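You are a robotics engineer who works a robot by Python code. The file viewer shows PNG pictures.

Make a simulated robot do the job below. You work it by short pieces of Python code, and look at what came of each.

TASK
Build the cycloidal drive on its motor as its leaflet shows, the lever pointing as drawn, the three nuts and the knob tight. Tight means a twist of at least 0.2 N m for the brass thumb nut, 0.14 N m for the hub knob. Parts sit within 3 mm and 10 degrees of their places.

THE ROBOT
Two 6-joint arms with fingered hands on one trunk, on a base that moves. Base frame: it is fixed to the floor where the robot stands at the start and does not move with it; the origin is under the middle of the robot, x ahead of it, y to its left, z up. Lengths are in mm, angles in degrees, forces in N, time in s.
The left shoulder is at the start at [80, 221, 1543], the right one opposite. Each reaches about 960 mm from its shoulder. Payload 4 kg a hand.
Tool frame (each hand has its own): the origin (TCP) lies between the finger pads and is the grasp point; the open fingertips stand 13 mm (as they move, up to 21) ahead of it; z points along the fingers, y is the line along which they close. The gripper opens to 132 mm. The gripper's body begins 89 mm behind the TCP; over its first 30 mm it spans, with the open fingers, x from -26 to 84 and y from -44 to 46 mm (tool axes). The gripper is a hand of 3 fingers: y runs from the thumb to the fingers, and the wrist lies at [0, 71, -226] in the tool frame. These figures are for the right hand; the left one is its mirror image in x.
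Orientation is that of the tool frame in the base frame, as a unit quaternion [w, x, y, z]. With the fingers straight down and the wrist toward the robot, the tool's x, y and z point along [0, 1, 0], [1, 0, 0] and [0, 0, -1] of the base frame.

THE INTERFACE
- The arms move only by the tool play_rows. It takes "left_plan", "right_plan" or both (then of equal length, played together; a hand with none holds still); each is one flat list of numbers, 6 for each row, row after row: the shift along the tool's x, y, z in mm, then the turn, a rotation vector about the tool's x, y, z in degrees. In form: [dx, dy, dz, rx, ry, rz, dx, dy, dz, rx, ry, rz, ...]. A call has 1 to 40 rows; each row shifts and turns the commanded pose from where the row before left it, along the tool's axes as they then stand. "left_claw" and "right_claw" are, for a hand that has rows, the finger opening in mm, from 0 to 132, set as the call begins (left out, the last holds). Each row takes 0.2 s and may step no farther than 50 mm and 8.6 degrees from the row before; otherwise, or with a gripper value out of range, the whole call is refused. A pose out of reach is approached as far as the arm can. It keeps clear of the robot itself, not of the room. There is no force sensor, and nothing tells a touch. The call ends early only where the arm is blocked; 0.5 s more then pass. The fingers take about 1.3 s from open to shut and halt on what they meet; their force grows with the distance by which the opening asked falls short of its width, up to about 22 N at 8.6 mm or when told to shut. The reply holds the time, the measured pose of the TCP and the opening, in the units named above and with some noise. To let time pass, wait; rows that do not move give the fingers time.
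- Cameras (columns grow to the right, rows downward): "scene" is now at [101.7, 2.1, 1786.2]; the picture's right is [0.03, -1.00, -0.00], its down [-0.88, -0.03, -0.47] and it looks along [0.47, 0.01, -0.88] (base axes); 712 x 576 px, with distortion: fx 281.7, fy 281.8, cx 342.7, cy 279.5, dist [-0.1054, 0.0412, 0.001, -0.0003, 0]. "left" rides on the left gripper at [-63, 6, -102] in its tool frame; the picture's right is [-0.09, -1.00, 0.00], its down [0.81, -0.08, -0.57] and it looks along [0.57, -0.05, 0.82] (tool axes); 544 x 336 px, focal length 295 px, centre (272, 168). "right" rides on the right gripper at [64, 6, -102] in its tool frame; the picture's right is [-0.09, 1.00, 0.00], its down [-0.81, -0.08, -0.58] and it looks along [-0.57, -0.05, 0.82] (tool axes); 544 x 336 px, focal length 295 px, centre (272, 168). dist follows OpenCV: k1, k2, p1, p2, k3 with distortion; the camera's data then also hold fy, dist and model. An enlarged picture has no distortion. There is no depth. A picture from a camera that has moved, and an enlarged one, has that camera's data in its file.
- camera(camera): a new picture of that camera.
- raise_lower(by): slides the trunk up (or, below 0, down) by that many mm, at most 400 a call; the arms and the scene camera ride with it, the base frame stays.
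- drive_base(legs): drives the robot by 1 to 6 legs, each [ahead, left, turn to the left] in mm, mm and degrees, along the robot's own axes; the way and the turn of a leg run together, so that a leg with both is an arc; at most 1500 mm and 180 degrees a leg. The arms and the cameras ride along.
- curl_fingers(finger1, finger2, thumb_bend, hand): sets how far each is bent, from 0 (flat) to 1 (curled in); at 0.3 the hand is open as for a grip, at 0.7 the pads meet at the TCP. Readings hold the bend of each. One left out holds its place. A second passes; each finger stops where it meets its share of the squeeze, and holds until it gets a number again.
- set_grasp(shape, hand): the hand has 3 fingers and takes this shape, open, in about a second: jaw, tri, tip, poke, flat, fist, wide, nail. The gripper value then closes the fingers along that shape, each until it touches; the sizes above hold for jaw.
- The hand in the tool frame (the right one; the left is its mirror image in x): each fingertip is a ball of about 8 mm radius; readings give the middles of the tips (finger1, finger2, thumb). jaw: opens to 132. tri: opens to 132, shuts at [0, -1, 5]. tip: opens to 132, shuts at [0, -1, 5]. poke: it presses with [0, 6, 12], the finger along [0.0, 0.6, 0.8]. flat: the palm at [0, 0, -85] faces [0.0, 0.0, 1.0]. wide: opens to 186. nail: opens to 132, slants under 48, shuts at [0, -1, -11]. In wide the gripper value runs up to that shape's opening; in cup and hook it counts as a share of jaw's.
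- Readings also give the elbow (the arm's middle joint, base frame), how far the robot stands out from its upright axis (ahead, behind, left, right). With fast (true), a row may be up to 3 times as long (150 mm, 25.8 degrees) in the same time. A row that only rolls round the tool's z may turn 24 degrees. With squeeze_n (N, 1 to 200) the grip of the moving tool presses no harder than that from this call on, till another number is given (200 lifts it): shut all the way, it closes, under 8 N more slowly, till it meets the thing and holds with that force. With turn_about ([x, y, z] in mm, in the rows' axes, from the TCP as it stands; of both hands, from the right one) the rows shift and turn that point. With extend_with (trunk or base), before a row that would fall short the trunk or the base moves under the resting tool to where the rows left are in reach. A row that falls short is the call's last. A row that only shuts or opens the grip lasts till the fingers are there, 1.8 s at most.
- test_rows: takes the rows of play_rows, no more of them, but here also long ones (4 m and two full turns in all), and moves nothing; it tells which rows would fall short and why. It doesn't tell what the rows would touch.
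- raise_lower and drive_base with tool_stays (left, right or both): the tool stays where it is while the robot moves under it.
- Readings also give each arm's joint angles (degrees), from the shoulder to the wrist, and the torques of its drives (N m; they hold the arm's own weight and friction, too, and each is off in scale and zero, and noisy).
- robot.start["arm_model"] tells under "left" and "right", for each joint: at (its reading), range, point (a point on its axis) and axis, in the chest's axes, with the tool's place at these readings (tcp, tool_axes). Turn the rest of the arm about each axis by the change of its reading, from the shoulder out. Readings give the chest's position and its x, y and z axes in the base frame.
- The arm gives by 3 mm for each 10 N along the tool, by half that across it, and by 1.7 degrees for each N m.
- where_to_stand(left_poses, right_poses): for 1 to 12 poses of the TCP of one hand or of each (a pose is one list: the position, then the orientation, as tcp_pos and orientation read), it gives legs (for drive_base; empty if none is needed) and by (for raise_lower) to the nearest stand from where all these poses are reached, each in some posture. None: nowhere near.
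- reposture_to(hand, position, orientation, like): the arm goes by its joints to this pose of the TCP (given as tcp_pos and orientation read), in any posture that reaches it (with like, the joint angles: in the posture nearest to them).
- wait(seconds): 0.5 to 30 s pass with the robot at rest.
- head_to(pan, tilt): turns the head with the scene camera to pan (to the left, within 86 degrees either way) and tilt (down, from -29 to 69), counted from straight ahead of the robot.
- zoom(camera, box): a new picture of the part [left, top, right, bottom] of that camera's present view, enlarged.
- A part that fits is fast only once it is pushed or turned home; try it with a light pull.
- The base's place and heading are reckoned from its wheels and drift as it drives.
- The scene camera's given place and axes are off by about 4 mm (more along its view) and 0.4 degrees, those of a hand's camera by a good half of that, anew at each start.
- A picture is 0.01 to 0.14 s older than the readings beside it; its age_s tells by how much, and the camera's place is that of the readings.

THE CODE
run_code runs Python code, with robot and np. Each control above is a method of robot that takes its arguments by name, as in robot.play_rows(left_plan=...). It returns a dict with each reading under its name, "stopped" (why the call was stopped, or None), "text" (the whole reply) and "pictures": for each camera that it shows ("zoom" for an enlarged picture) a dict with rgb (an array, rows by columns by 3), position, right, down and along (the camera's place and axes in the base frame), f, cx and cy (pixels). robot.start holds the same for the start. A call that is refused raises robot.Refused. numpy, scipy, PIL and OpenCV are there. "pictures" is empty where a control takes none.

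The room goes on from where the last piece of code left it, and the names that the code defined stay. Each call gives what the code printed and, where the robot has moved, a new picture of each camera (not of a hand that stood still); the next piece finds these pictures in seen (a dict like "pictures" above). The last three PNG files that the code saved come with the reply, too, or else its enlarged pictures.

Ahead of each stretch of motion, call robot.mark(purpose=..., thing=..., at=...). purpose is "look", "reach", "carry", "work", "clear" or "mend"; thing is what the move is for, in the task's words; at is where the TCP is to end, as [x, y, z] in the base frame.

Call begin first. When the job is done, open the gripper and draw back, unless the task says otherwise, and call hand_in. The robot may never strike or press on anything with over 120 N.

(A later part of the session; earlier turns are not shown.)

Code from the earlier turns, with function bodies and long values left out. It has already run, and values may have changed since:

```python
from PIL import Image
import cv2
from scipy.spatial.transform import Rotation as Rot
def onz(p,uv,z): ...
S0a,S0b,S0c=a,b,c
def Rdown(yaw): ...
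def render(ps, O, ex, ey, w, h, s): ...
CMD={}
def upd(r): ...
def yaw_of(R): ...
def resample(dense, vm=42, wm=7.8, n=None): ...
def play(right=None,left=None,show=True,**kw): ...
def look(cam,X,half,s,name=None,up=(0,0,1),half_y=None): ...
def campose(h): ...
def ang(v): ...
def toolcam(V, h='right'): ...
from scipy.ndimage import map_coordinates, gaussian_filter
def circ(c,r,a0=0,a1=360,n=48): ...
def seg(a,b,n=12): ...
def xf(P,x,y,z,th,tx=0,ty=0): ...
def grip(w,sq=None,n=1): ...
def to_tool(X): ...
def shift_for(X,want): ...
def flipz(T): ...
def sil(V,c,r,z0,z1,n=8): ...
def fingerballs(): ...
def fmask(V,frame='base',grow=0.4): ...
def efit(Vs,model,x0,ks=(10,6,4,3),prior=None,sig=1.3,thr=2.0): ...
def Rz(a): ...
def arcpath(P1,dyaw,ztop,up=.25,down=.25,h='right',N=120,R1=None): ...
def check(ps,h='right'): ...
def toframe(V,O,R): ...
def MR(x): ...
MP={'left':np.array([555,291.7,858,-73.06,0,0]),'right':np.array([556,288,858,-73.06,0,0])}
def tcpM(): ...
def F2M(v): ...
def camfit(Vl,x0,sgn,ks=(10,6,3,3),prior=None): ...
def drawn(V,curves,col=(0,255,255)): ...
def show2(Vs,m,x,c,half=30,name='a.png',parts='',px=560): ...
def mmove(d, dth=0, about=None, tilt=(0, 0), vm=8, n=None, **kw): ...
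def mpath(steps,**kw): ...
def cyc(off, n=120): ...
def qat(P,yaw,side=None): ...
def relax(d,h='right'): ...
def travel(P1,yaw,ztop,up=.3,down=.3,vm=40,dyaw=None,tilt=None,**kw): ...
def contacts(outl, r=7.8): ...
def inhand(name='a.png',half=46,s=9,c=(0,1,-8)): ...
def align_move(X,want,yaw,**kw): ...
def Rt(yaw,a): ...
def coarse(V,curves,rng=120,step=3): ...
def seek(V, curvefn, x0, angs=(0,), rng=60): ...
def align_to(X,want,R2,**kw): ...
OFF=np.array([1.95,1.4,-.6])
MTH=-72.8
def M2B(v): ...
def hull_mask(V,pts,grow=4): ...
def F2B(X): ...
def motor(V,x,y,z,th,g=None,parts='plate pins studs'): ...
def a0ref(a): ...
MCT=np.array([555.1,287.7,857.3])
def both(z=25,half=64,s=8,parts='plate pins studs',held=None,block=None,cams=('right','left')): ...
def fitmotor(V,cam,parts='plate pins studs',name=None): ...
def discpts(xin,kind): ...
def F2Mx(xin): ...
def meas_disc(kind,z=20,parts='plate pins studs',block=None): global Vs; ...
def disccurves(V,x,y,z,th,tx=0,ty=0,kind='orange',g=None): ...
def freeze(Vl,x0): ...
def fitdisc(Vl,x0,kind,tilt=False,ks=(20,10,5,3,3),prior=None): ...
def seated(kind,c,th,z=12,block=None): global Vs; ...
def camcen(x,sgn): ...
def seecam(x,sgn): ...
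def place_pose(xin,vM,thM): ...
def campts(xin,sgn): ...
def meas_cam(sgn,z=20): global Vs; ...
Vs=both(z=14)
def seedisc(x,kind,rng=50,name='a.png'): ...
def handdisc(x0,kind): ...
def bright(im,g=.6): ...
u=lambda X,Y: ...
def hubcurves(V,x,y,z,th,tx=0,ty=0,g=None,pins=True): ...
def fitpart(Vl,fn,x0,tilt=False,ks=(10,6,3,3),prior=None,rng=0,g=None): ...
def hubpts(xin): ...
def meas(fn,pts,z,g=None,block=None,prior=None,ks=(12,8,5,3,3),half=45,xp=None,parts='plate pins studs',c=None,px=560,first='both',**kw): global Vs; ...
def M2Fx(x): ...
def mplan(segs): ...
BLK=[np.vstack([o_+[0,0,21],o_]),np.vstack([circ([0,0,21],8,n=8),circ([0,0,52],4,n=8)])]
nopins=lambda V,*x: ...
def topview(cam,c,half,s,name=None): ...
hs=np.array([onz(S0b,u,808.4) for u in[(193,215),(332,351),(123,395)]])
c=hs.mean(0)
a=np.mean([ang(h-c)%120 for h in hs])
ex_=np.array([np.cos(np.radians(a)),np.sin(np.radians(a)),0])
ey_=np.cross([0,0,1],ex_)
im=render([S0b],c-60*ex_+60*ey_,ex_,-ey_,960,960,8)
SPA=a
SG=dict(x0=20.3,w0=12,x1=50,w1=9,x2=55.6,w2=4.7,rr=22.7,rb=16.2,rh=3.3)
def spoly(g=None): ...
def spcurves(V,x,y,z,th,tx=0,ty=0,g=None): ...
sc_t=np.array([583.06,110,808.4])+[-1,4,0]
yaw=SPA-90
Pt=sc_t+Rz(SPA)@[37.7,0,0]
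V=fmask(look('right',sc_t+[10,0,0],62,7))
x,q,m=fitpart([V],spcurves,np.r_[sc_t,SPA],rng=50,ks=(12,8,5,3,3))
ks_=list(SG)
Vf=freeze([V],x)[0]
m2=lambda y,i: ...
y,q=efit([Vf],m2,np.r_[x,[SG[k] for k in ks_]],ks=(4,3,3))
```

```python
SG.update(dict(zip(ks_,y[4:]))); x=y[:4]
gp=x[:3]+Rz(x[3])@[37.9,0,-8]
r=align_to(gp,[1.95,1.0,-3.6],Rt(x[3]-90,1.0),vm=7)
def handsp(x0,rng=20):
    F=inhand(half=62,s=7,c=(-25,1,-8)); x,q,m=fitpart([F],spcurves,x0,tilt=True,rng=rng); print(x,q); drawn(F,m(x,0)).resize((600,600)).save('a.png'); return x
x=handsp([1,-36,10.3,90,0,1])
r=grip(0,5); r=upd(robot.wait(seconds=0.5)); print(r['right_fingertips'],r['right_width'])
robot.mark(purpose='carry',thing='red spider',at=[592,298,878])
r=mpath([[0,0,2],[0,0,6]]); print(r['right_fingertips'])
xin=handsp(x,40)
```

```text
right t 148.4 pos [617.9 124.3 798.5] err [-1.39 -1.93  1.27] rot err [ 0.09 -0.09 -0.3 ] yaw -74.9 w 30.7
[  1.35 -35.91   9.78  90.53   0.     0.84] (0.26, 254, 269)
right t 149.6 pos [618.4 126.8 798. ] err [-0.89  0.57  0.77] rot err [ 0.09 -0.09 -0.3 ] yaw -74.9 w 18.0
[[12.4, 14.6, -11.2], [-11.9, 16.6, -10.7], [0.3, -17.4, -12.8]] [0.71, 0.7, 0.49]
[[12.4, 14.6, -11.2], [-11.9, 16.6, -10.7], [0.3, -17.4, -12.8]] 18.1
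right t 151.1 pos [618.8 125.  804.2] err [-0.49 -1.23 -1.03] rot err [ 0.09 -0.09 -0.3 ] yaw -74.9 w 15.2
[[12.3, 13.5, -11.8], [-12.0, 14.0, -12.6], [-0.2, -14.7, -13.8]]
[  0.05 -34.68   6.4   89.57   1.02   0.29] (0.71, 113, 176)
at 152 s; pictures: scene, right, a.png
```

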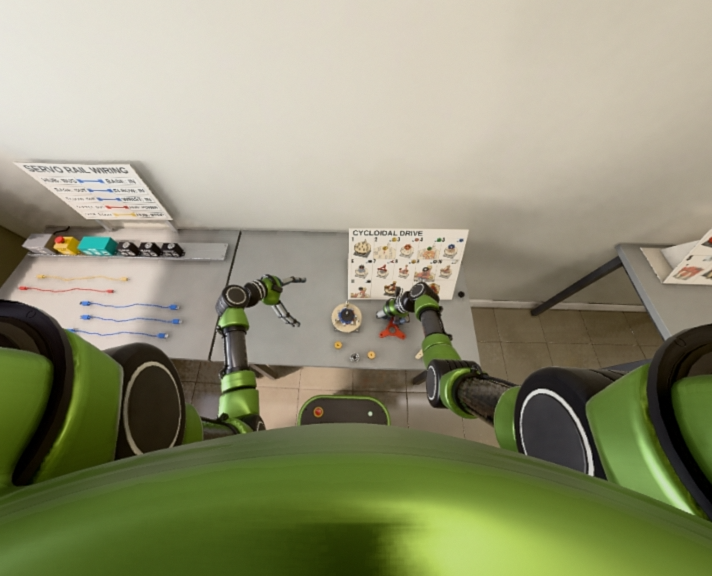

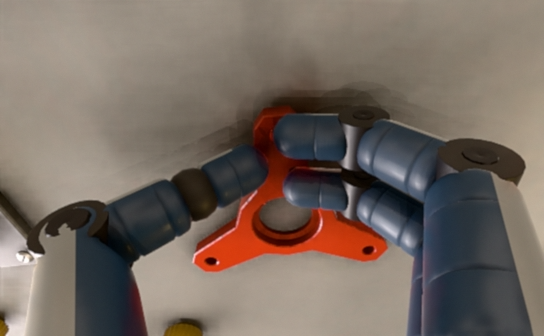

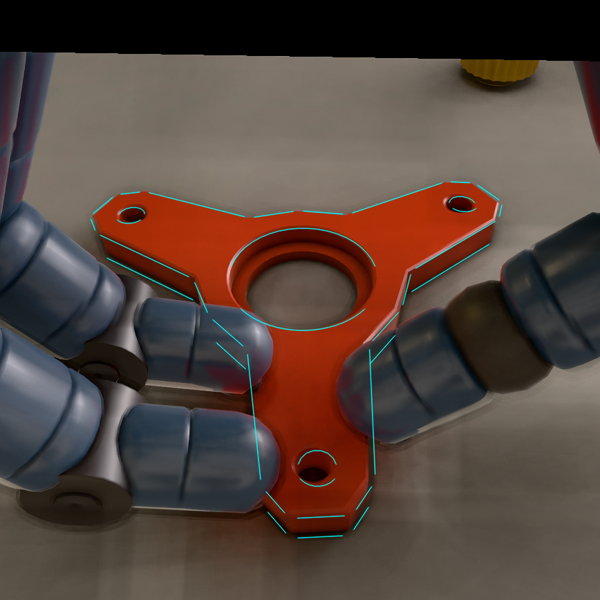

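```python
r=upd(robot.wait(seconds=0.5)); print(r['right_fingertips'],r['right_width'])
xin=handsp([0,-35,4,90,0,0],40)
Vl=look('left',campose('right')[0]+[-15,0,0],55,10,'b.png',half_y=30)
```

```text
[[12.6, 5.7, -12.2], [-11.8, 6.9, -11.6], [0.2, -8.3, -13.2]] 0.3
[  4.73 -37.04   4.85  88.42   0.87   0.22] (0.25, 99, 116)
at 152 s; pictures: scene, right, a.png, b.png
```

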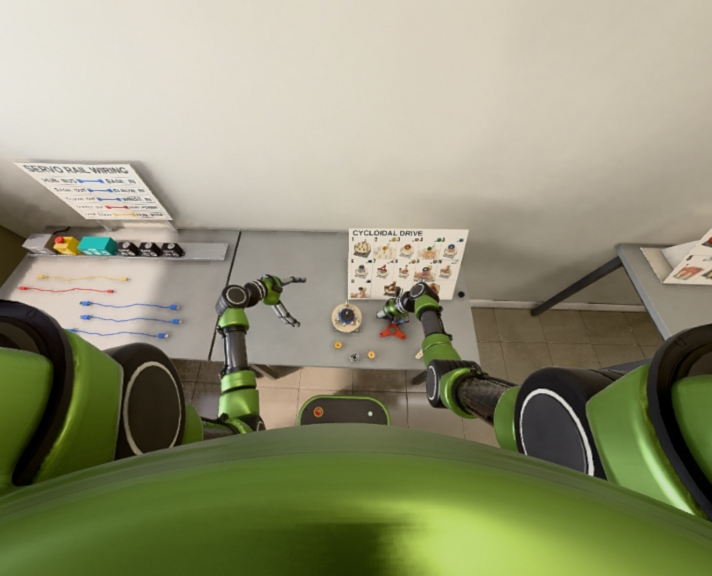

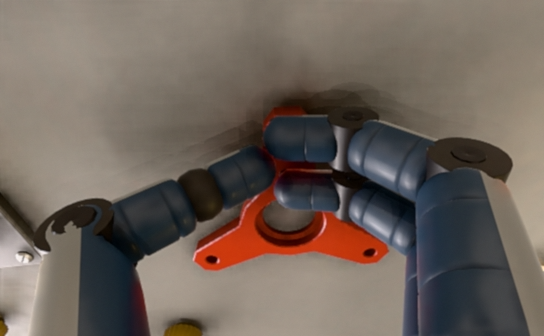

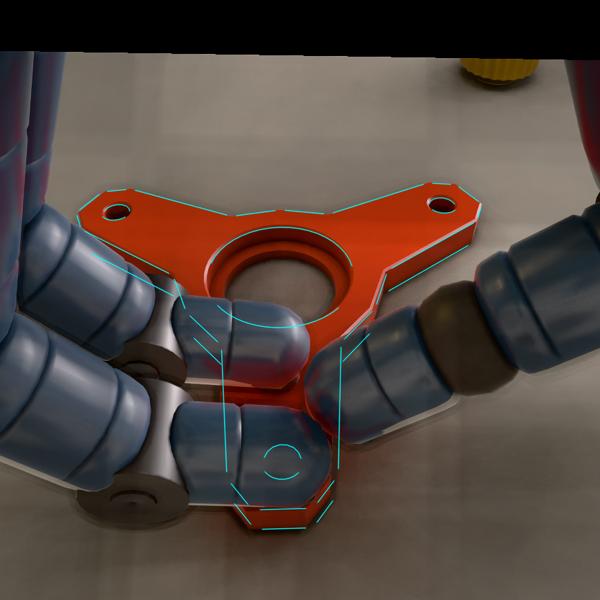

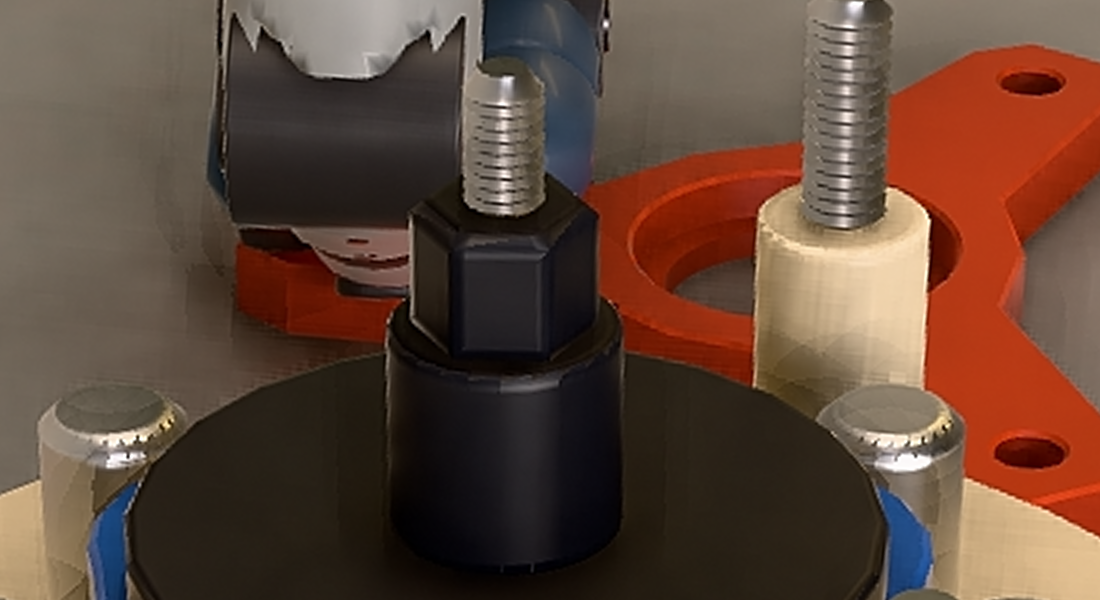

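```python
c=F2B(xin[:3])[0]; tha=yaw_of(campose('right')[1])+xin[3]; print(c,tha)
ct=c-campose('right')[1]@OFF; yaw=tha-60
robot.mark(purpose='mend',thing='red spider (grip by bore and notch, to lay an arm over the table edge)',at=[597,98,798])
Pt=ct+Rdown(yaw)@np.array([0,20,0])
r=travel([Pt[0],Pt[1],812],yaw,815,up=.3,down=.2,vm=14,right_claw=13,squeeze_n=200)
V=fmask(look('right',c,62,7)); x,q,m=fitpart([V],spcurves,np.r_[ct+Rdown(yaw)@OFF,tha],rng=30,ks=(12,8,5,3,3)); print(x,q,to_tool(x[:3]-[0,0,8])); drawn(V,m(x,0)).resize((500,500)).save('a.png')
```

```text
[583.74 111.1  809.87] 13.371836864457464
rows 7 dyaw 28
right t 154.1 pos [595.6  97.2 812. ] err [ 0.36 -0.2   0.  ] rot err [-0.06 -0.15 -0.05] yaw -46.7 w 12.8
[[12.1, 14.3, -10.7], [-11.8, 15.3, -11.2], [-0.4, -15.4, -12.2]]
[582.31 110.33 807.19  11.95] (0.28, 223, 237) [  1.26 -19.32  11.9 ]
at 154 s; pictures: scene, right, a.png
```

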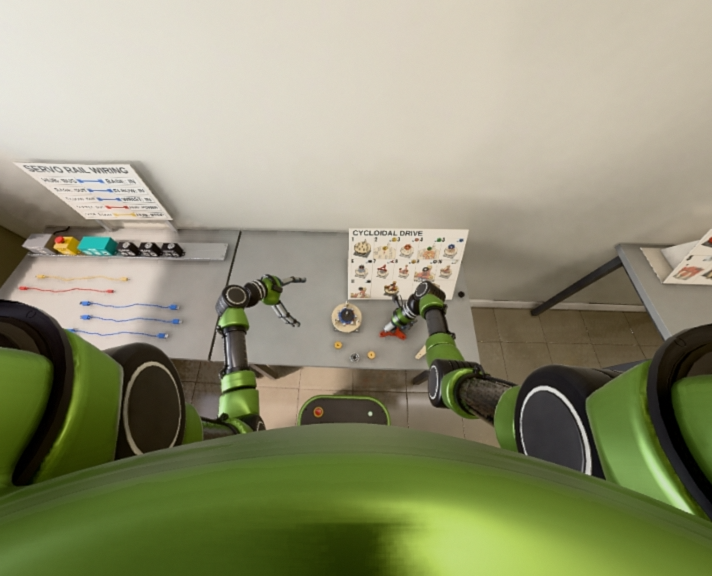

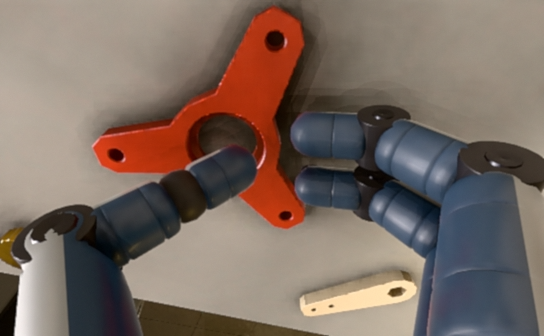

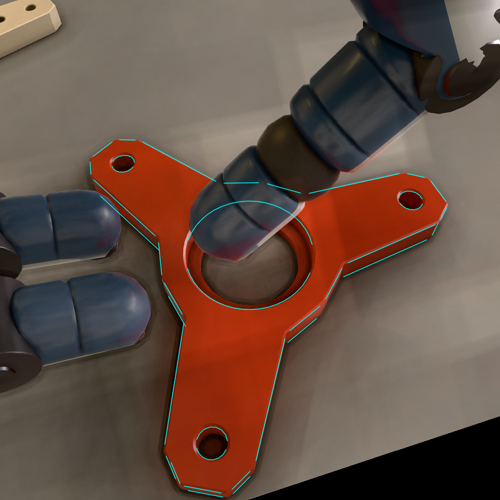

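```python
LV1=fmask(look('right',[533,-15,806],50,8))
r=align_to(x[:3]-[0,0,8],[1.95,1.4-20,-3.0],Rdown(x[3]-60),vm=6)
x=handsp([-18.6,1.95,10.2,60,0,0])
r=grip(0,5); r=upd(robot.wait(seconds=0.5)); print(r['right_fingertips'],r['right_width'])
robot.mark(purpose='carry',thing='red spider (to the table edge, one arm over it)',at=[481,76,798])
r=mpath([[0,0,2],[0,0,6]]); print(r['right_fingertips'])
xin=handsp(x,30)
```

```text
right t 155.4 pos [592.7  97.  797.8] err [-1.3  -0.21  0.8 ] rot err [-0.07 -0.15  0.25] yaw -47.8 w 13.2
[-17.48   2.7   10.17  59.94  -0.05  -0.01] (0.26, 132, 146)
right t 156.6 pos [593.   97.  797.7] err [-1.   -0.21  0.7 ] rot err [-0.07 -0.15  0.14] yaw -47.9 w 2.0
[[11.6, 8.7, -9.9], [-12.3, 9.9, -11.1], [-0.8, -8.9, -13.0]] [0.74, 0.74, 0.58]
[[11.6, 8.7, -9.9], [-12.3, 9.9, -11.1], [-0.8, -8.9, -13.0]] 2.0
right t 158.0 pos [594.2  95.9 805.4] err [ 0.2  -1.31  0.4 ] rot err [-0.11 -0.04  0.14] yaw -47.9 w 1.5
[[11.5, 8.3, -11.7], [-12.3, 9.9, -11.1], [-0.1, -8.7, -11.6]]
[-18.5    2.48   8.35  59.96  -0.06  -4.72] (0.24, 101, 111)
at 158 s; pictures: scene, right, a.png
```

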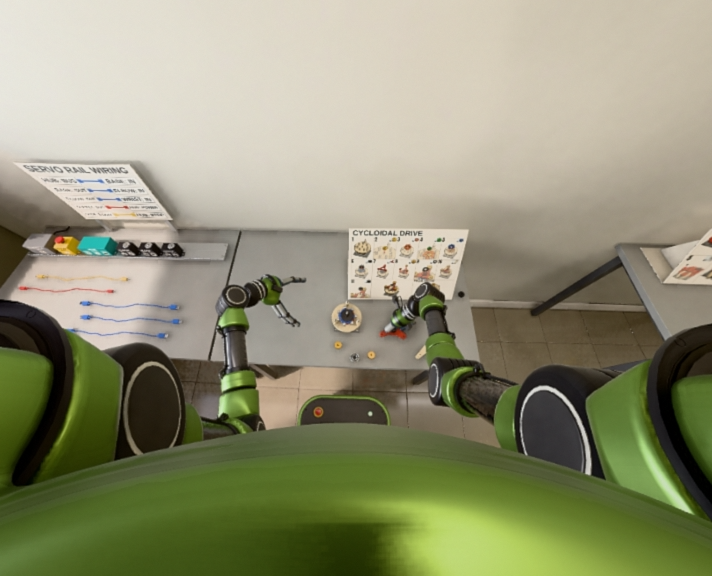

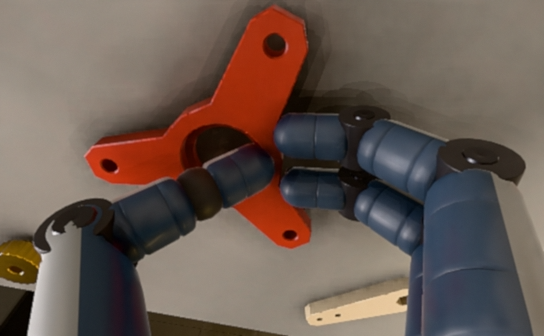

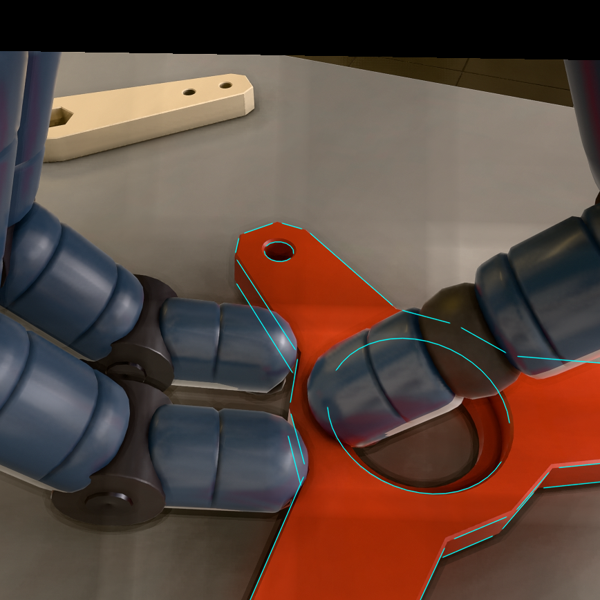

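```python
V=look('right',[465,30,800],70,5,half_y=30)
g=gaussian_filter(V['rgb'].astype(float).sum(2),1.5); pts=[]
for u_ in range(40,660,40):
    col=g[:,u_]; dv=np.diff(col); v_=np.argmax(dv[:200]); pts.append((u_,v_+.5))
E=np.array([onz(V,p,800.2) for p in pts]); Rr=campose('right')[1]; E=E-Rr@OFF*[1,1,0]
vdir=np.array([np.cos(np.radians(17.2)),np.sin(np.radians(17.2)),0]); udir=np.array([-vdir[1],vdir[0],0]); print(np.c_[E@udir,E@vdir].round(1).T)
im=V['rgb'].copy()
for p in pts: cv2.circle(im,(int(p[0]),int(p[1])),3,(0,255,255),1)
Image.fromarray(im).save('a.png')
```

```text
[[-173.7 -166.  -158.2 -150.4 -141.6 -132.7 -124.1 -115.6 -107.3  -99.   -90.9  -82.9  -74.9  -67.1  -59.4  -51.8]
 [ 454.5  451.8  449.   446.3  446.2  446.6  446.6  446.6  446.5  446.5  446.5  446.4  446.8  446.8  446.7  446.7]]
at 158 s; pictures: a.png
```

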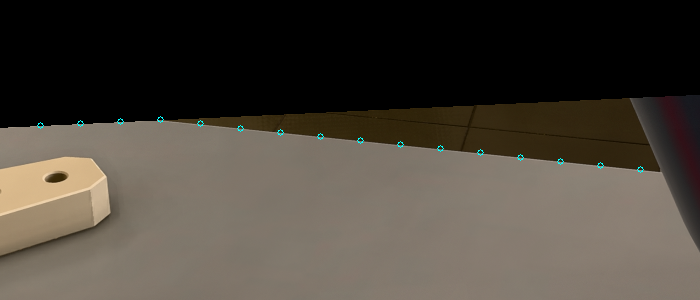

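```python
cT=udir*-70+vdir*463.3; yaw=17.2; P,R=CMD['right']
Pt=cT+Rdown(yaw)@OFF-Rz(yaw)@np.array([xin[0],xin[1],0]); Pt[2]=P[2]-4.5; print(Pt,qat(Pt,yaw))
d=[(P+(Pt-P)*np.array([s,s,min(1,s*3)]),Rz((yaw-yaw_of(R))*s)@R) for s in np.linspace(0,1,30)]
ps=resample(d,vm=16,wm=7); ps+=[(Pt-[0,0,1.5],ps[-1][1]),(Pt-[0,0,2.6],ps[-1][1])]
if check(ps):
    r=play(right=ps); print(r['right_fingertips']); xin=handsp([-18.5,2.5,10,60,0,0],30)
    c=F2B(xin[:3])[0]-campose('right')[1]@OFF; print(c,c@udir,c@vdir,yaw_of(campose('right')[1])+xin[3])
```

```text
[482.45  75.51 800.5 ] (-10, array([  -7.,   -1.,   66.,    5., -104.,    7.]), np.float64(0.0))
right t 161.1 pos [482.6  76.  796.3] err [ 0.15  0.49 -1.6 ] rot err [ 0.12 -0.23  0.21] yaw 17.4 w 2.0
[[12.1, 8.9, -11.0], [-12.3, 9.9, -11.1], [0.1, -9.4, -12.2]]
[-17.81   2.4    9.77  60.12  -0.19   0.17] (0.31, 94, 103)
[462.44  69.68 807.42] -70.18061566460656 462.3613956492463 77.29666648872637
at 161 s; pictures: scene, right, a.png
```

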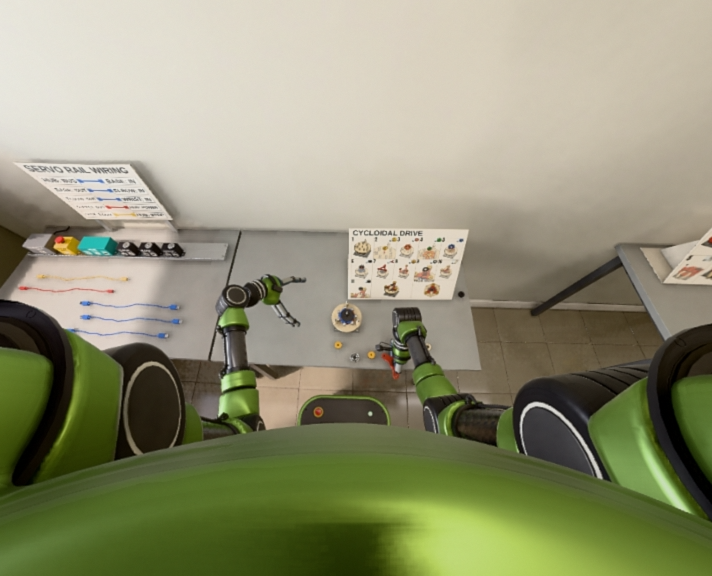

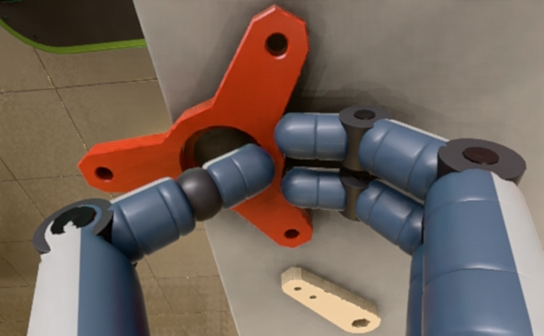

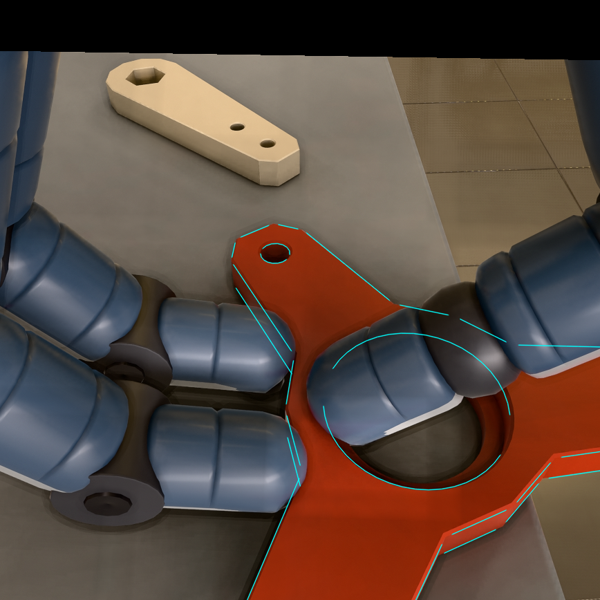

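```python
LV2=fmask(look('right',[533,-15,806],45,9))
tha=yaw_of(campose('right')[1])+xin[3]+120; ct=c.copy()
r=mpath([[0,0,.3],[0,0,.3],[0,0,1],[0,0,6],[0,0,9]],right_claw=12,squeeze_n=200); print(r['right_fingertips'])
Pt=ct+Rz(tha)@[38.5,0,0]; robot.mark(purpose='reach',thing='red spider (its arm over the edge)',at=[float(Pt[0]),float(Pt[1]),793])
r=travel([Pt[0],Pt[1],813],tha-90,817,up=.2,down=.2,vm=14,right_claw=31)
V=fmask(look('right',ct+[-10,0,0],62,7)); x,q,m=fitpart([V],spcurves,np.r_[ct[:2]+(Rdown(tha-90)@OFF)[:2],808.3,tha],rng=30,ks=(12,8,5,3,3)); print(x,q,to_tool(x[:3]-[0,0,8]),(x[:3]-Rdown(tha-90)@OFF)@vdir); drawn(V,m(x,0)).resize((600,600)).save('a.png')
```

```text
right t 163.3 pos [482.3  75.6 814.9] err [-0.15  0.09  0.4 ] rot err [ 0.18 -0.14  0.05] yaw 17.2 w 11.2
[[12.0, 14.1, -10.3], [-12.6, 14.4, -10.7], [0.4, -14.8, -11.7]]
rows 15 dyaw 90
right t 167.0 pos [424.3  58.5 812.3] err [-1.38  0.26 -0.7 ] rot err [-0.06 -0.36  0.08] yaw 107.4 w 30.4
[[12.1, 23.2, -9.9], [-11.8, 24.1, -10.9], [-0.1, -25.3, -12.0]]
[462.71  70.75 808.39 197.23] (0.25, 240, 251) [-39.09   1.87  12.78] 464.89265245236277
at 167 s; pictures: scene, right, a.png
```

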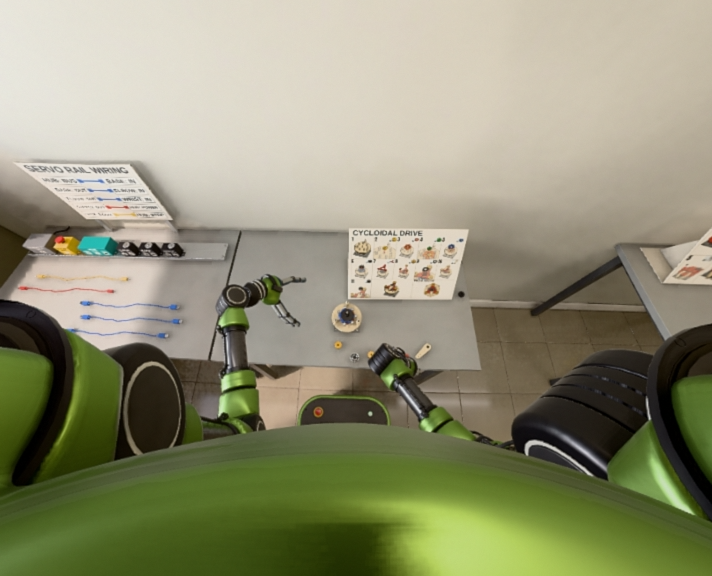

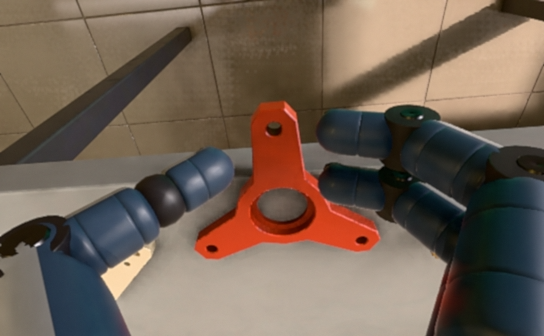

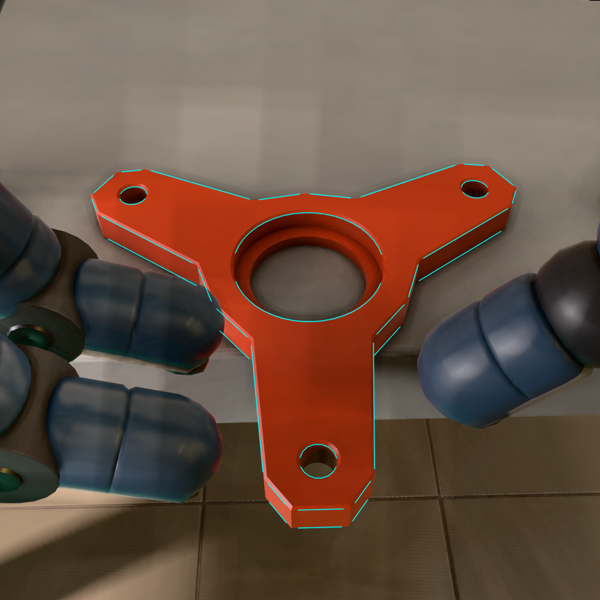

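```python
gp=x[:3]+Rz(x[3])@[37.8,0,-8]
r=align_to(gp,[1.95,1.0,-8.0],Rt(x[3]-90,3.0),vm=8)
x=handsp([1,-35.8,16,90,0,3])
r=grip(0,12); r=upd(robot.wait(seconds=0.5)); print(r['right_fingertips'],r['right_width'])
x=handsp(x)
robot.mark(purpose='carry',thing='red spider',at=[547,251,872])
r=mpath([[0,0,2],[0,0,5]]); print(r['right_fingertips'])
xin=handsp(x,30)
```

```text
right t 168.3 pos [427.5  60.  791.7] err [-0.94 -0.36 -0.56] rot err [-0.18 -0.25  0.03] yaw 107.3 w 30.4
[  1.25 -36.19  16.33  90.15   0.25   2.72] (0.25, 255, 272)
right t 169.6 pos [427.7  59.9 791.7] err [-0.74 -0.46 -0.56] rot err [-0.18 -0.25 -0.1 ] yaw 107.1 w 16.7
[[11.8, 14.7, -10.5], [-11.5, 17.6, -10.8], [0.1, -16.9, -12.7]] [0.71, 0.7, 0.5]
[[11.8, 14.7, -10.5], [-11.5, 17.6, -10.8], [0.1, -16.9, -12.7]] 16.7
[  1.59 -36.26  17.04  89.84   0.38   3.48] (0.26, 234, 242)
right t 170.9 pos [426.7  59.9 798. ] err [-1.74 -0.46 -1.26] rot err [-0.18 -0.25 -0.1 ] yaw 107.1 w 17.0
[[11.8, 14.7, -10.5], [-11.5, 17.6, -10.8], [0.1, -16.9, -12.7]]
[  1.57 -36.33  16.45  89.82   1.26   3.74] (0.26, 231, 242)
at 171 s; pictures: scene, right, a.png
```

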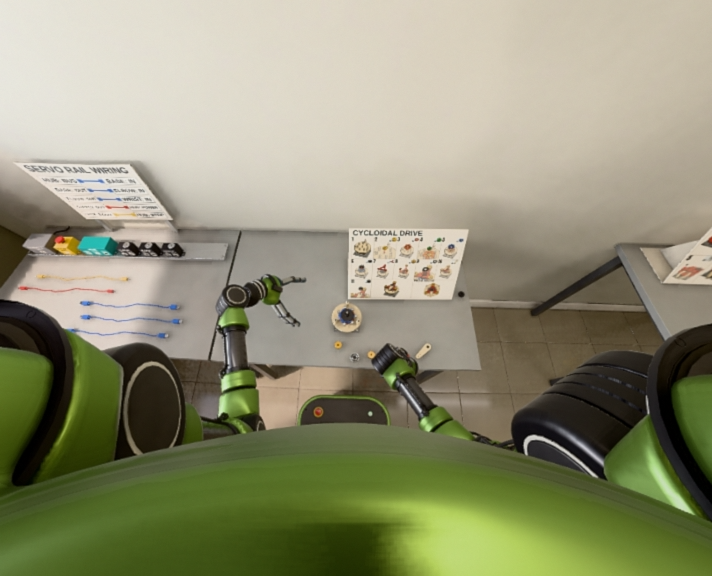

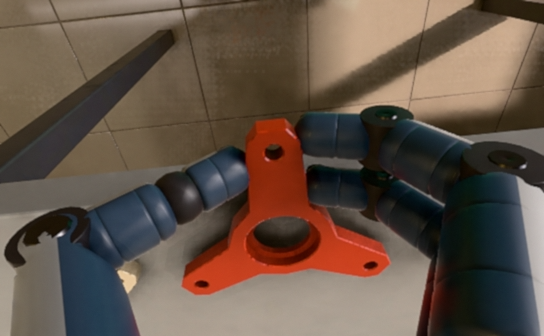

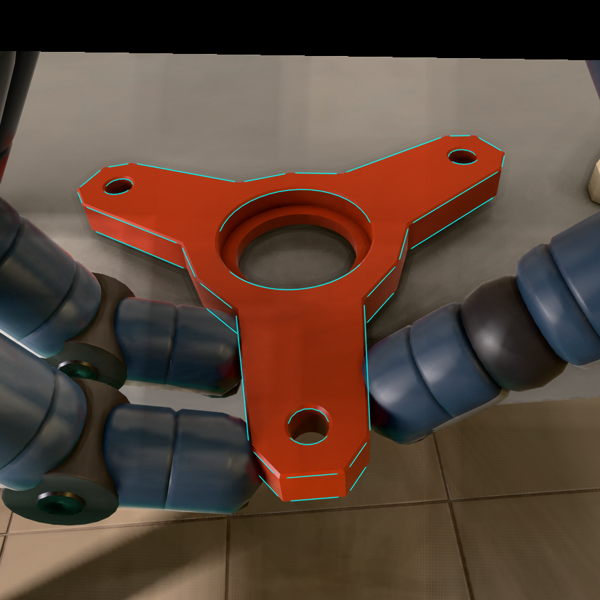

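```python
MF=np.array([[0,1,0],[1,0,0],[0,0,-1.]])
def place_full(xin,vM,thM):
    Rp=Rot.from_rotvec([xin[4],xin[5],0],degrees=True).as_matrix()@Rz(xin[3]); RF=Rz(MTH+thM)@Rp.T; R=RF@MF
    return MCT+R@OFF+Rz(MTH)@np.array(vM,float)-RF@np.array(xin[:3]),R
def travelR(Pt,R,ztop,**kw):
    y=yaw_of(R); return travel(Pt,y,ztop,tilt=R@Rdown(y).T,**kw)
Pt,R1=place_full(xin,[0,0,8+45],330); print(Pt,yaw_of(R1),qat(Pt,yaw_of(R1)))
r=travelR(Pt,R1,912,up=.45,down=.18,vm=28)
xin=handsp(xin)
def sppts(xin):
    P=spoly(); out=[]
    for k in range(3): a=P[7*k:7*k+6]; out.append(xf(np.vstack([a,a-[0,0,8]]),*xin))
    a=circ([0,0,0],23.5,n=13); out.append(xf(np.vstack([a,a-[0,0,8]]),*xin)); return out
x=meas(spcurves,sppts,38,block=BLK,half=62,px=700)
```

```text
[545.95 250.88 893.64] 167.3434543420178 (122, array([ -37.,    1.,   80.,  -39.,  -68., -102.]), np.float64(0.0))
rows 15 dyaw 60
right t 174.3 pos [545.6 250.7 892.6] err [-0.35 -0.18 -1.04] rot err [ 0.1  -0.19  0.02] yaw 167.4 w 16.8
[[11.8, 14.7, -10.5], [-11.5, 17.6, -10.8], [-0.4, -16.7, -12.2]]
[  1.03 -36.4   16.55  89.5    1.03   2.58] (0.26, 228, 241)
right motor [553.14 286.24 853.6  -72.68   0.01   0.  ] (0.68, 36, 55)
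left motor [555.49 291.92 857.97 -73.14   0.12   0.05] (0.42, 111, 138)
pred [ -0.17   0.34  56.72 -30.48  -0.72   0.79]
fit [ -0.58   0.64  56.23 -30.55  -0.47   1.  ] (0.51, 239, 472) tcpM [ 31.   -17.68  39.28]
at 174 s; pictures: scene, right, a.png
```

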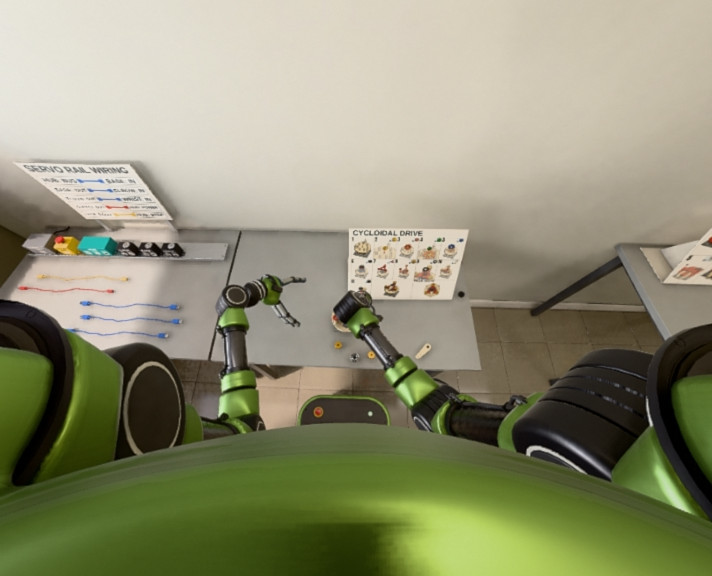

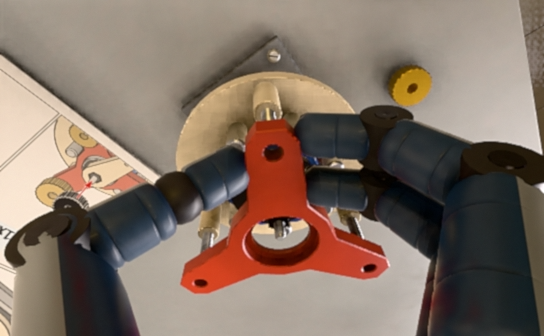

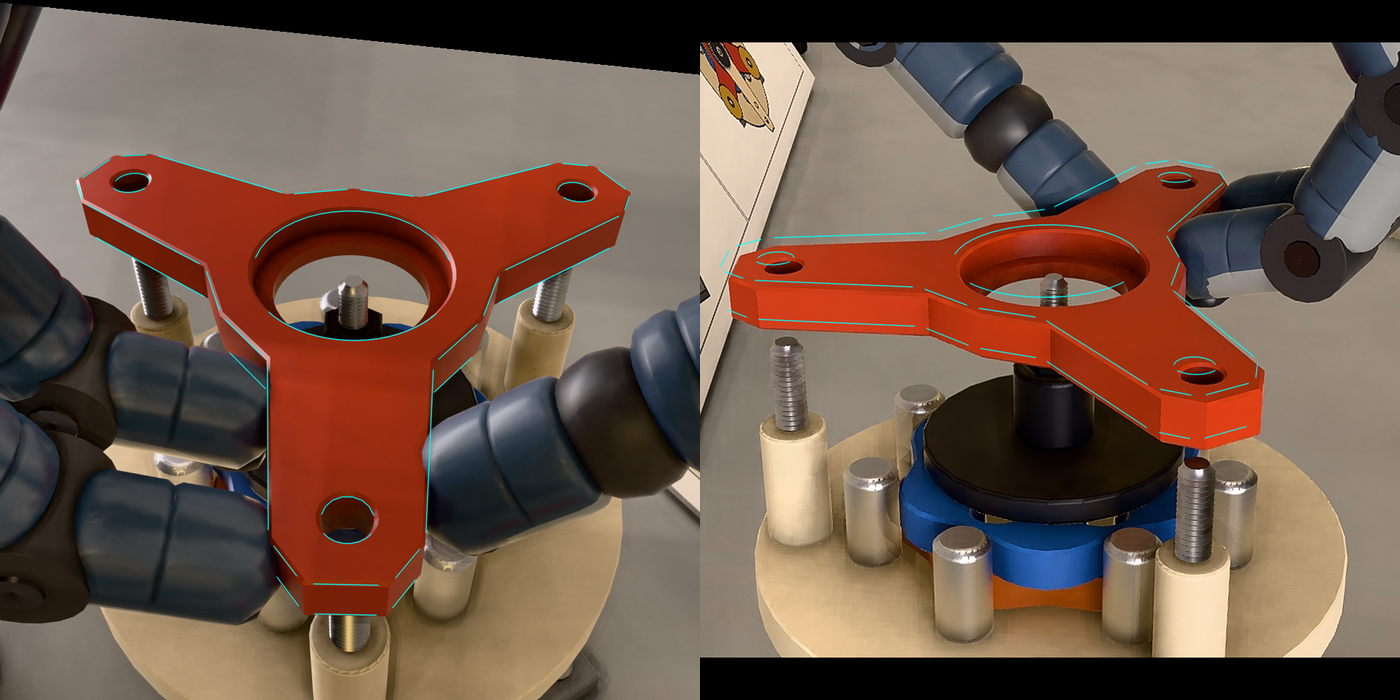

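```python
def PR(x): return np.array(x[:3],float),Rot.from_rotvec([x[4],x[5],0],degrees=True).as_matrix()@Rz(x[3])
def joint(fn,pts,z,xp=None,block=None,g=None,half=62,c=None,px=600,parts='plate pins studs',tp=3,extra=None,ks=(12,8,5,3,3),show=True):
    global Vs
    P,R=campose('right'); MP['right']=np.r_[MCT+R@OFF,MTH,0,0]
    VL=both(z=z,held=pts(xin),block=block,cams=('left',),half=66,parts=parts)['left']
    VR=fmask(look('right',MCT+[0,0,16],72,7)); 
    for H in pts(xin): VR['mask']|=hull_mask(VR,F2B(H),4)
    for H in(block or []): VR['mask']|=hull_mask(VR,H@MR(MP['right']).T+MP['right'][:3],3)
    VF=flipz(toolcam(VR)); pf,Rf=PR(xin); x0=F2Mx(xin) if xp is None else np.array(xp,float)
    VLf=freeze([dict(VL,rgb=bright(VL['rgb'],g or 1))],x0)[0]
    if xp is None:
        s,du,dv=coarse(VLf,fn(VLf,*x0),30,2); x0[:3]+=(du*VL['right']+dv*VL['down'])*np.linalg.norm(x0[:3]-VL['position'])/VL['f']
    def MinF(x): pm,Rm=PR(x); Rr=Rf@Rm.T; return pf-Rr@pm,Rr
    def m(x,i):
        if i==0: return fn(VLf,*x)
        o,Rr=MinF(x); W={'position':Rr.T@(VF['position']-o)}
        return [k@Rr.T+o for k in motor(W,0,0,0,0,parts=parts)+(extra(W) if extra else [])]
    x,q=efit([VLf,VF],m,x0,ks=ks,prior=[9,9,9,3,tp,tp],thr=1.5)
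    o,Rr=MinF(x); RF=R@MF; Rb=RF@Rr; n=Rb[:,2]; MP['right']=np.r_[P+RF@o,ang(Rb[:,0]),-np.degrees(np.arcsin(n[1])),np.degrees(np.arcsin(n[0]))]
    print('joint',x,q,'motor(right)',MP['right'])
    Vs={'right':toframe(VF,o,Rr),'left':VLf}
    if show: show2(Vs,lambda y,i:(motor(Vs['right'],0,0,0,0,parts=parts) if i==0 else fn(VLf,*y)),x,[0,0,z] if c is None else c,half,px=px)
    return x
x=joint(spcurves,sppts,36,block=BLK,px=700)
print(fitpart([Vs['left']],spcurves,x,True,(4,3,3))[:2])
```

```text
left motor [555.54 291.74 857.89 -73.05   0.08   0.08] (0.53, 98, 122)
joint [  0.52  -0.47  54.13 -30.36  -0.5    0.58] (0.49, 265, 295) motor(right) [553.45 287.26 856.19 -72.8    0.13   0.27]
(array([  0.8 ,  -0.47,  54.01, -30.33,  -0.49,   0.54]), (0.48, 211, 225))
at 174 s; pictures: a.png
```

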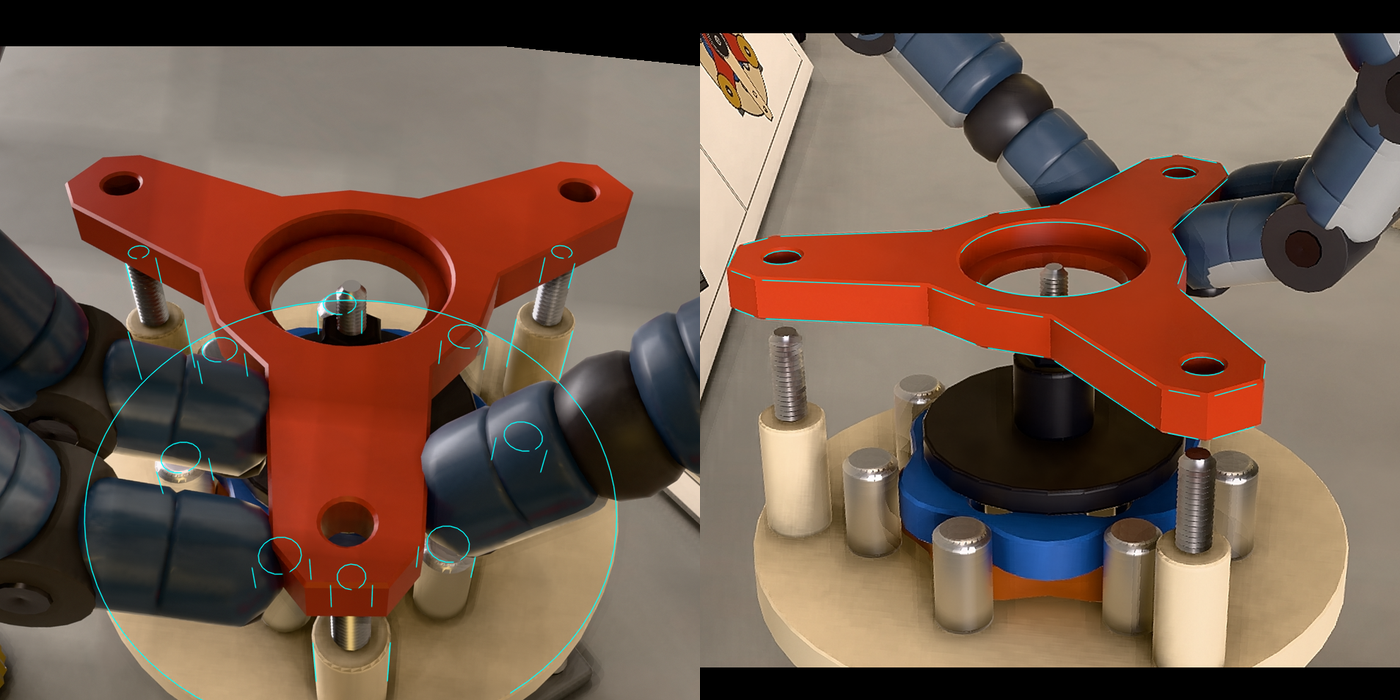

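```python
r=mmove([-x[0],-x[1],48.4-x[2]],-30-x[3],about=x[:3],tilt=(-x[4],-x[5]),n=3)
xin=handsp(xin); x=joint(spcurves,sppts,34,block=BLK)
```

```text
right t 175.4 pos [544.9 252.6 887.8] err [-1.76  1.25 -0.28] rot err [ 0.06 -0.07  0.08] yaw 167.8 w 16.8
[  1.03 -36.41  16.55  89.48   1.05   2.58] (0.26, 233, 241)
left motor [555.65 291.61 857.86 -73.04   0.08   0.08] (0.32, 89, 108)
joint [ -0.44  -0.66  48.96 -29.84   0.04   0.1 ] (0.51, 260, 300) motor(right) [552.91 286.1  857.23 -72.9    0.03   0.3 ]
at 175 s; pictures: scene, right, a.png
```

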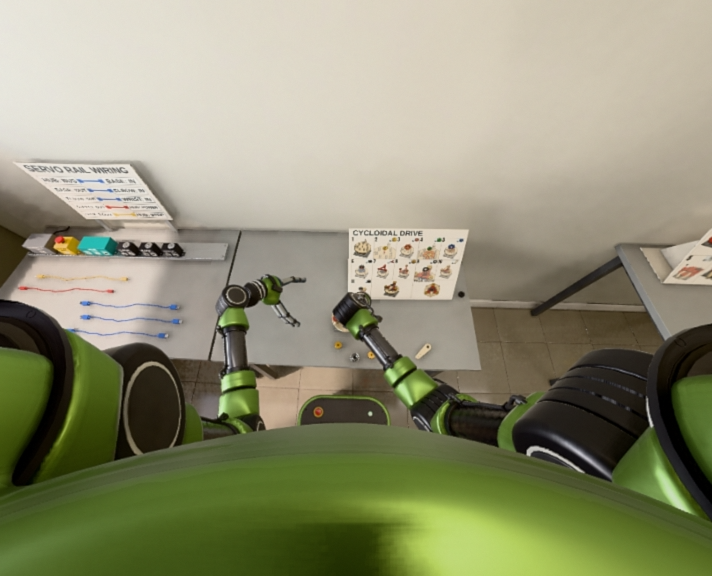

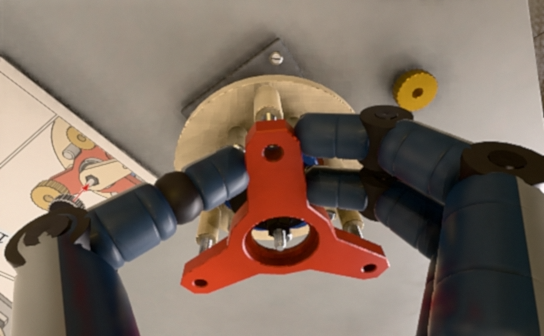

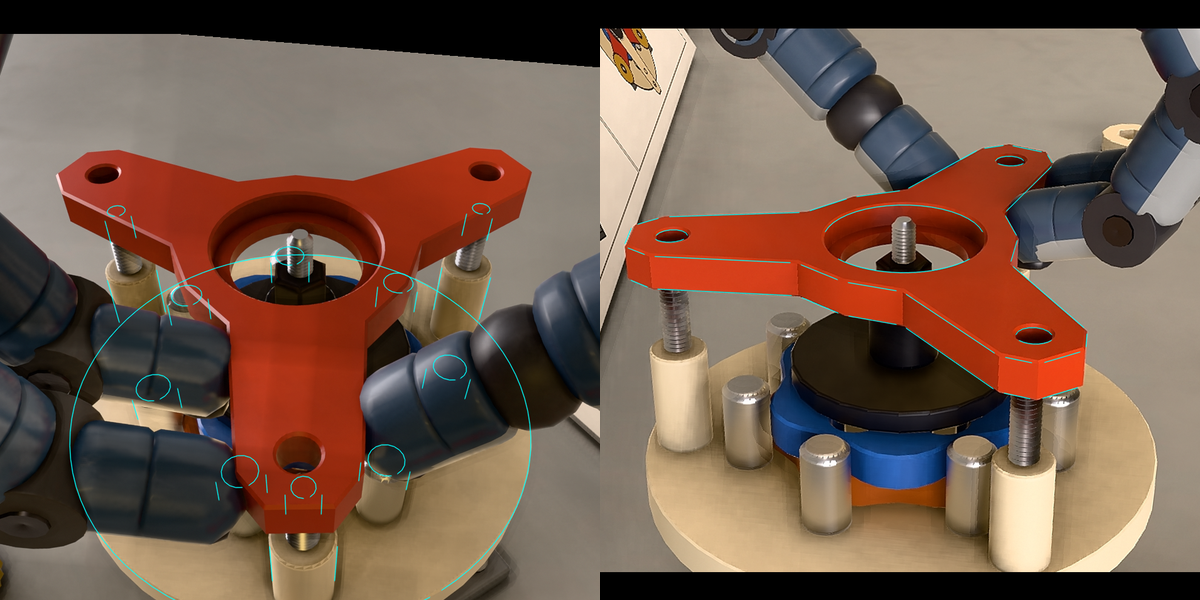

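```python
r=mpath([[.25,.4,-1.0],[0,0,-1.5],[0,0,-1.5],[0,0,-2],[0,0,-2]])
xin=handsp(xin); x=joint(spcurves,sppts,30,block=BLK)
```

```text
right t 176.8 pos [545.8 251.8 880.1] err [-1.32  0.57  0.02] rot err [-0.01  0.02  0.08] yaw 167.8 w 16.8
[  0.98 -36.41  16.68  89.46   0.87   2.47] (0.26, 228, 243)
left motor [555.6  291.73 857.95 -73.07   0.1    0.12] (0.41, 79, 99)
joint [  0.11   0.01  41.04 -29.99  -0.14   0.2 ] (0.5, 253, 296) motor(right) [552.32 286.23 857.5  -72.92   0.13   0.36]
at 177 s; pictures: scene, right, a.png
```

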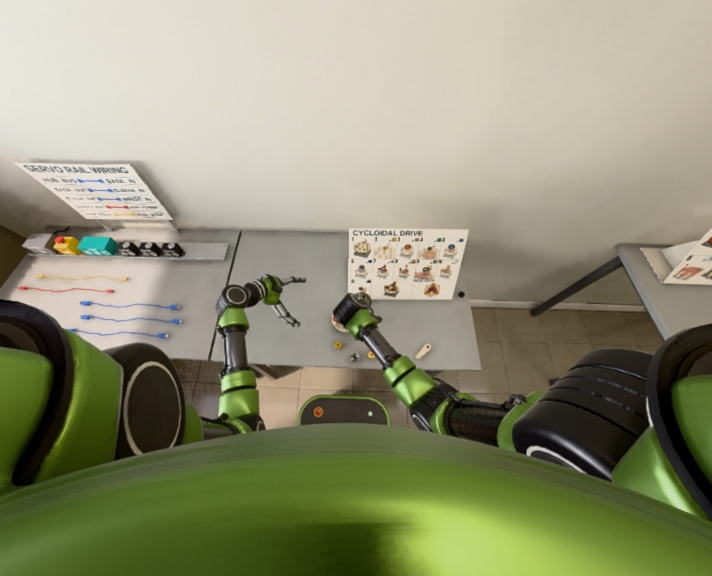

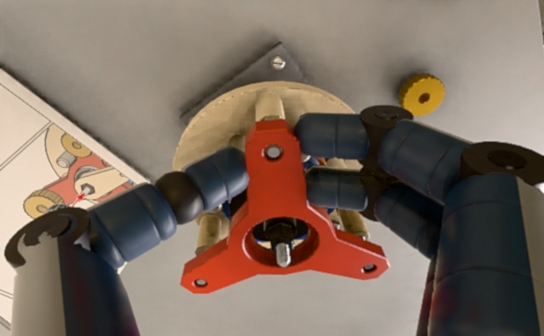

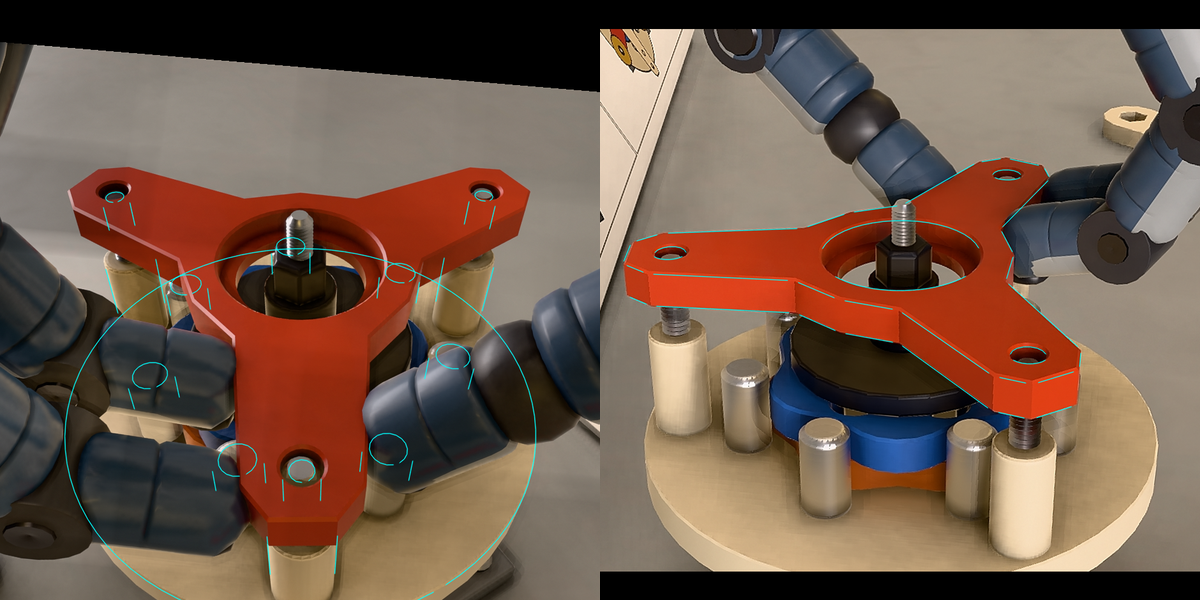

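```python
r=mpath([[0,0,-2.5],[0,0,-2.5],[0,0,-2.3],[0,0,-2]])
xin=handsp(xin); x=joint(spcurves,sppts,26,block=BLK,show=False)
robot.mark(purpose='clear',thing='red spider',at=[546,252,900])
r=mpath([[0,0,0],[0,0,0.3],[0,0,.7],[0,0,5],[0,0,11],[0,0,12]],right_claw=28,squeeze_n=200); print(r['right_fingertips'])
def spblk(z): return sppts([0,0,z,-30,0,0])
x=meas(spcurves,None,28,block=BLK+spblk(31),xp=[0,0,31,-30,0,0],half=62,px=600,cams=('left',))
```

```text
right t 177.9 pos [545.  251.4 871.9] err [-2.12  0.17  1.12] rot err [ 0.06 -0.07 -0.01] yaw 167.7 w 16.7
[  1.11 -36.58  17.65  89.52  -0.51   2.49] (0.34, 216, 244)
left motor [555.51 291.75 858.04 -73.07   0.04   0.02] (0.47, 114, 141)
joint [  0.61   0.03  33.23 -30.05   0.47   1.39] (0.46, 238, 276) motor(right) [553.86 286.57 856.85 -72.76   0.09   0.1 ]
right t 180.3 pos [546.7 250.7 898.9] err [-0.42 -0.53 -0.88] rot err [ 0.06 -0.07  0.08] yaw 167.8 w 26.8
[[12.1, 22.4, -11.7], [-11.0, 21.2, -10.9], [0.1, -21.9, -12.1]]
left motor [555.57 291.81 857.99 -73.11   0.03  -0.01] (0.48, 123, 149)
pred [  0.   0.  31. -30.   0.   0.]
fit [  1.16  -0.29  29.97 -30.02  -0.06  -0.15] (0.43, 219, 272) tcpM [ 32.78 -17.4   41.5 ]
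at 180 s; pictures: scene, right, a.png
```

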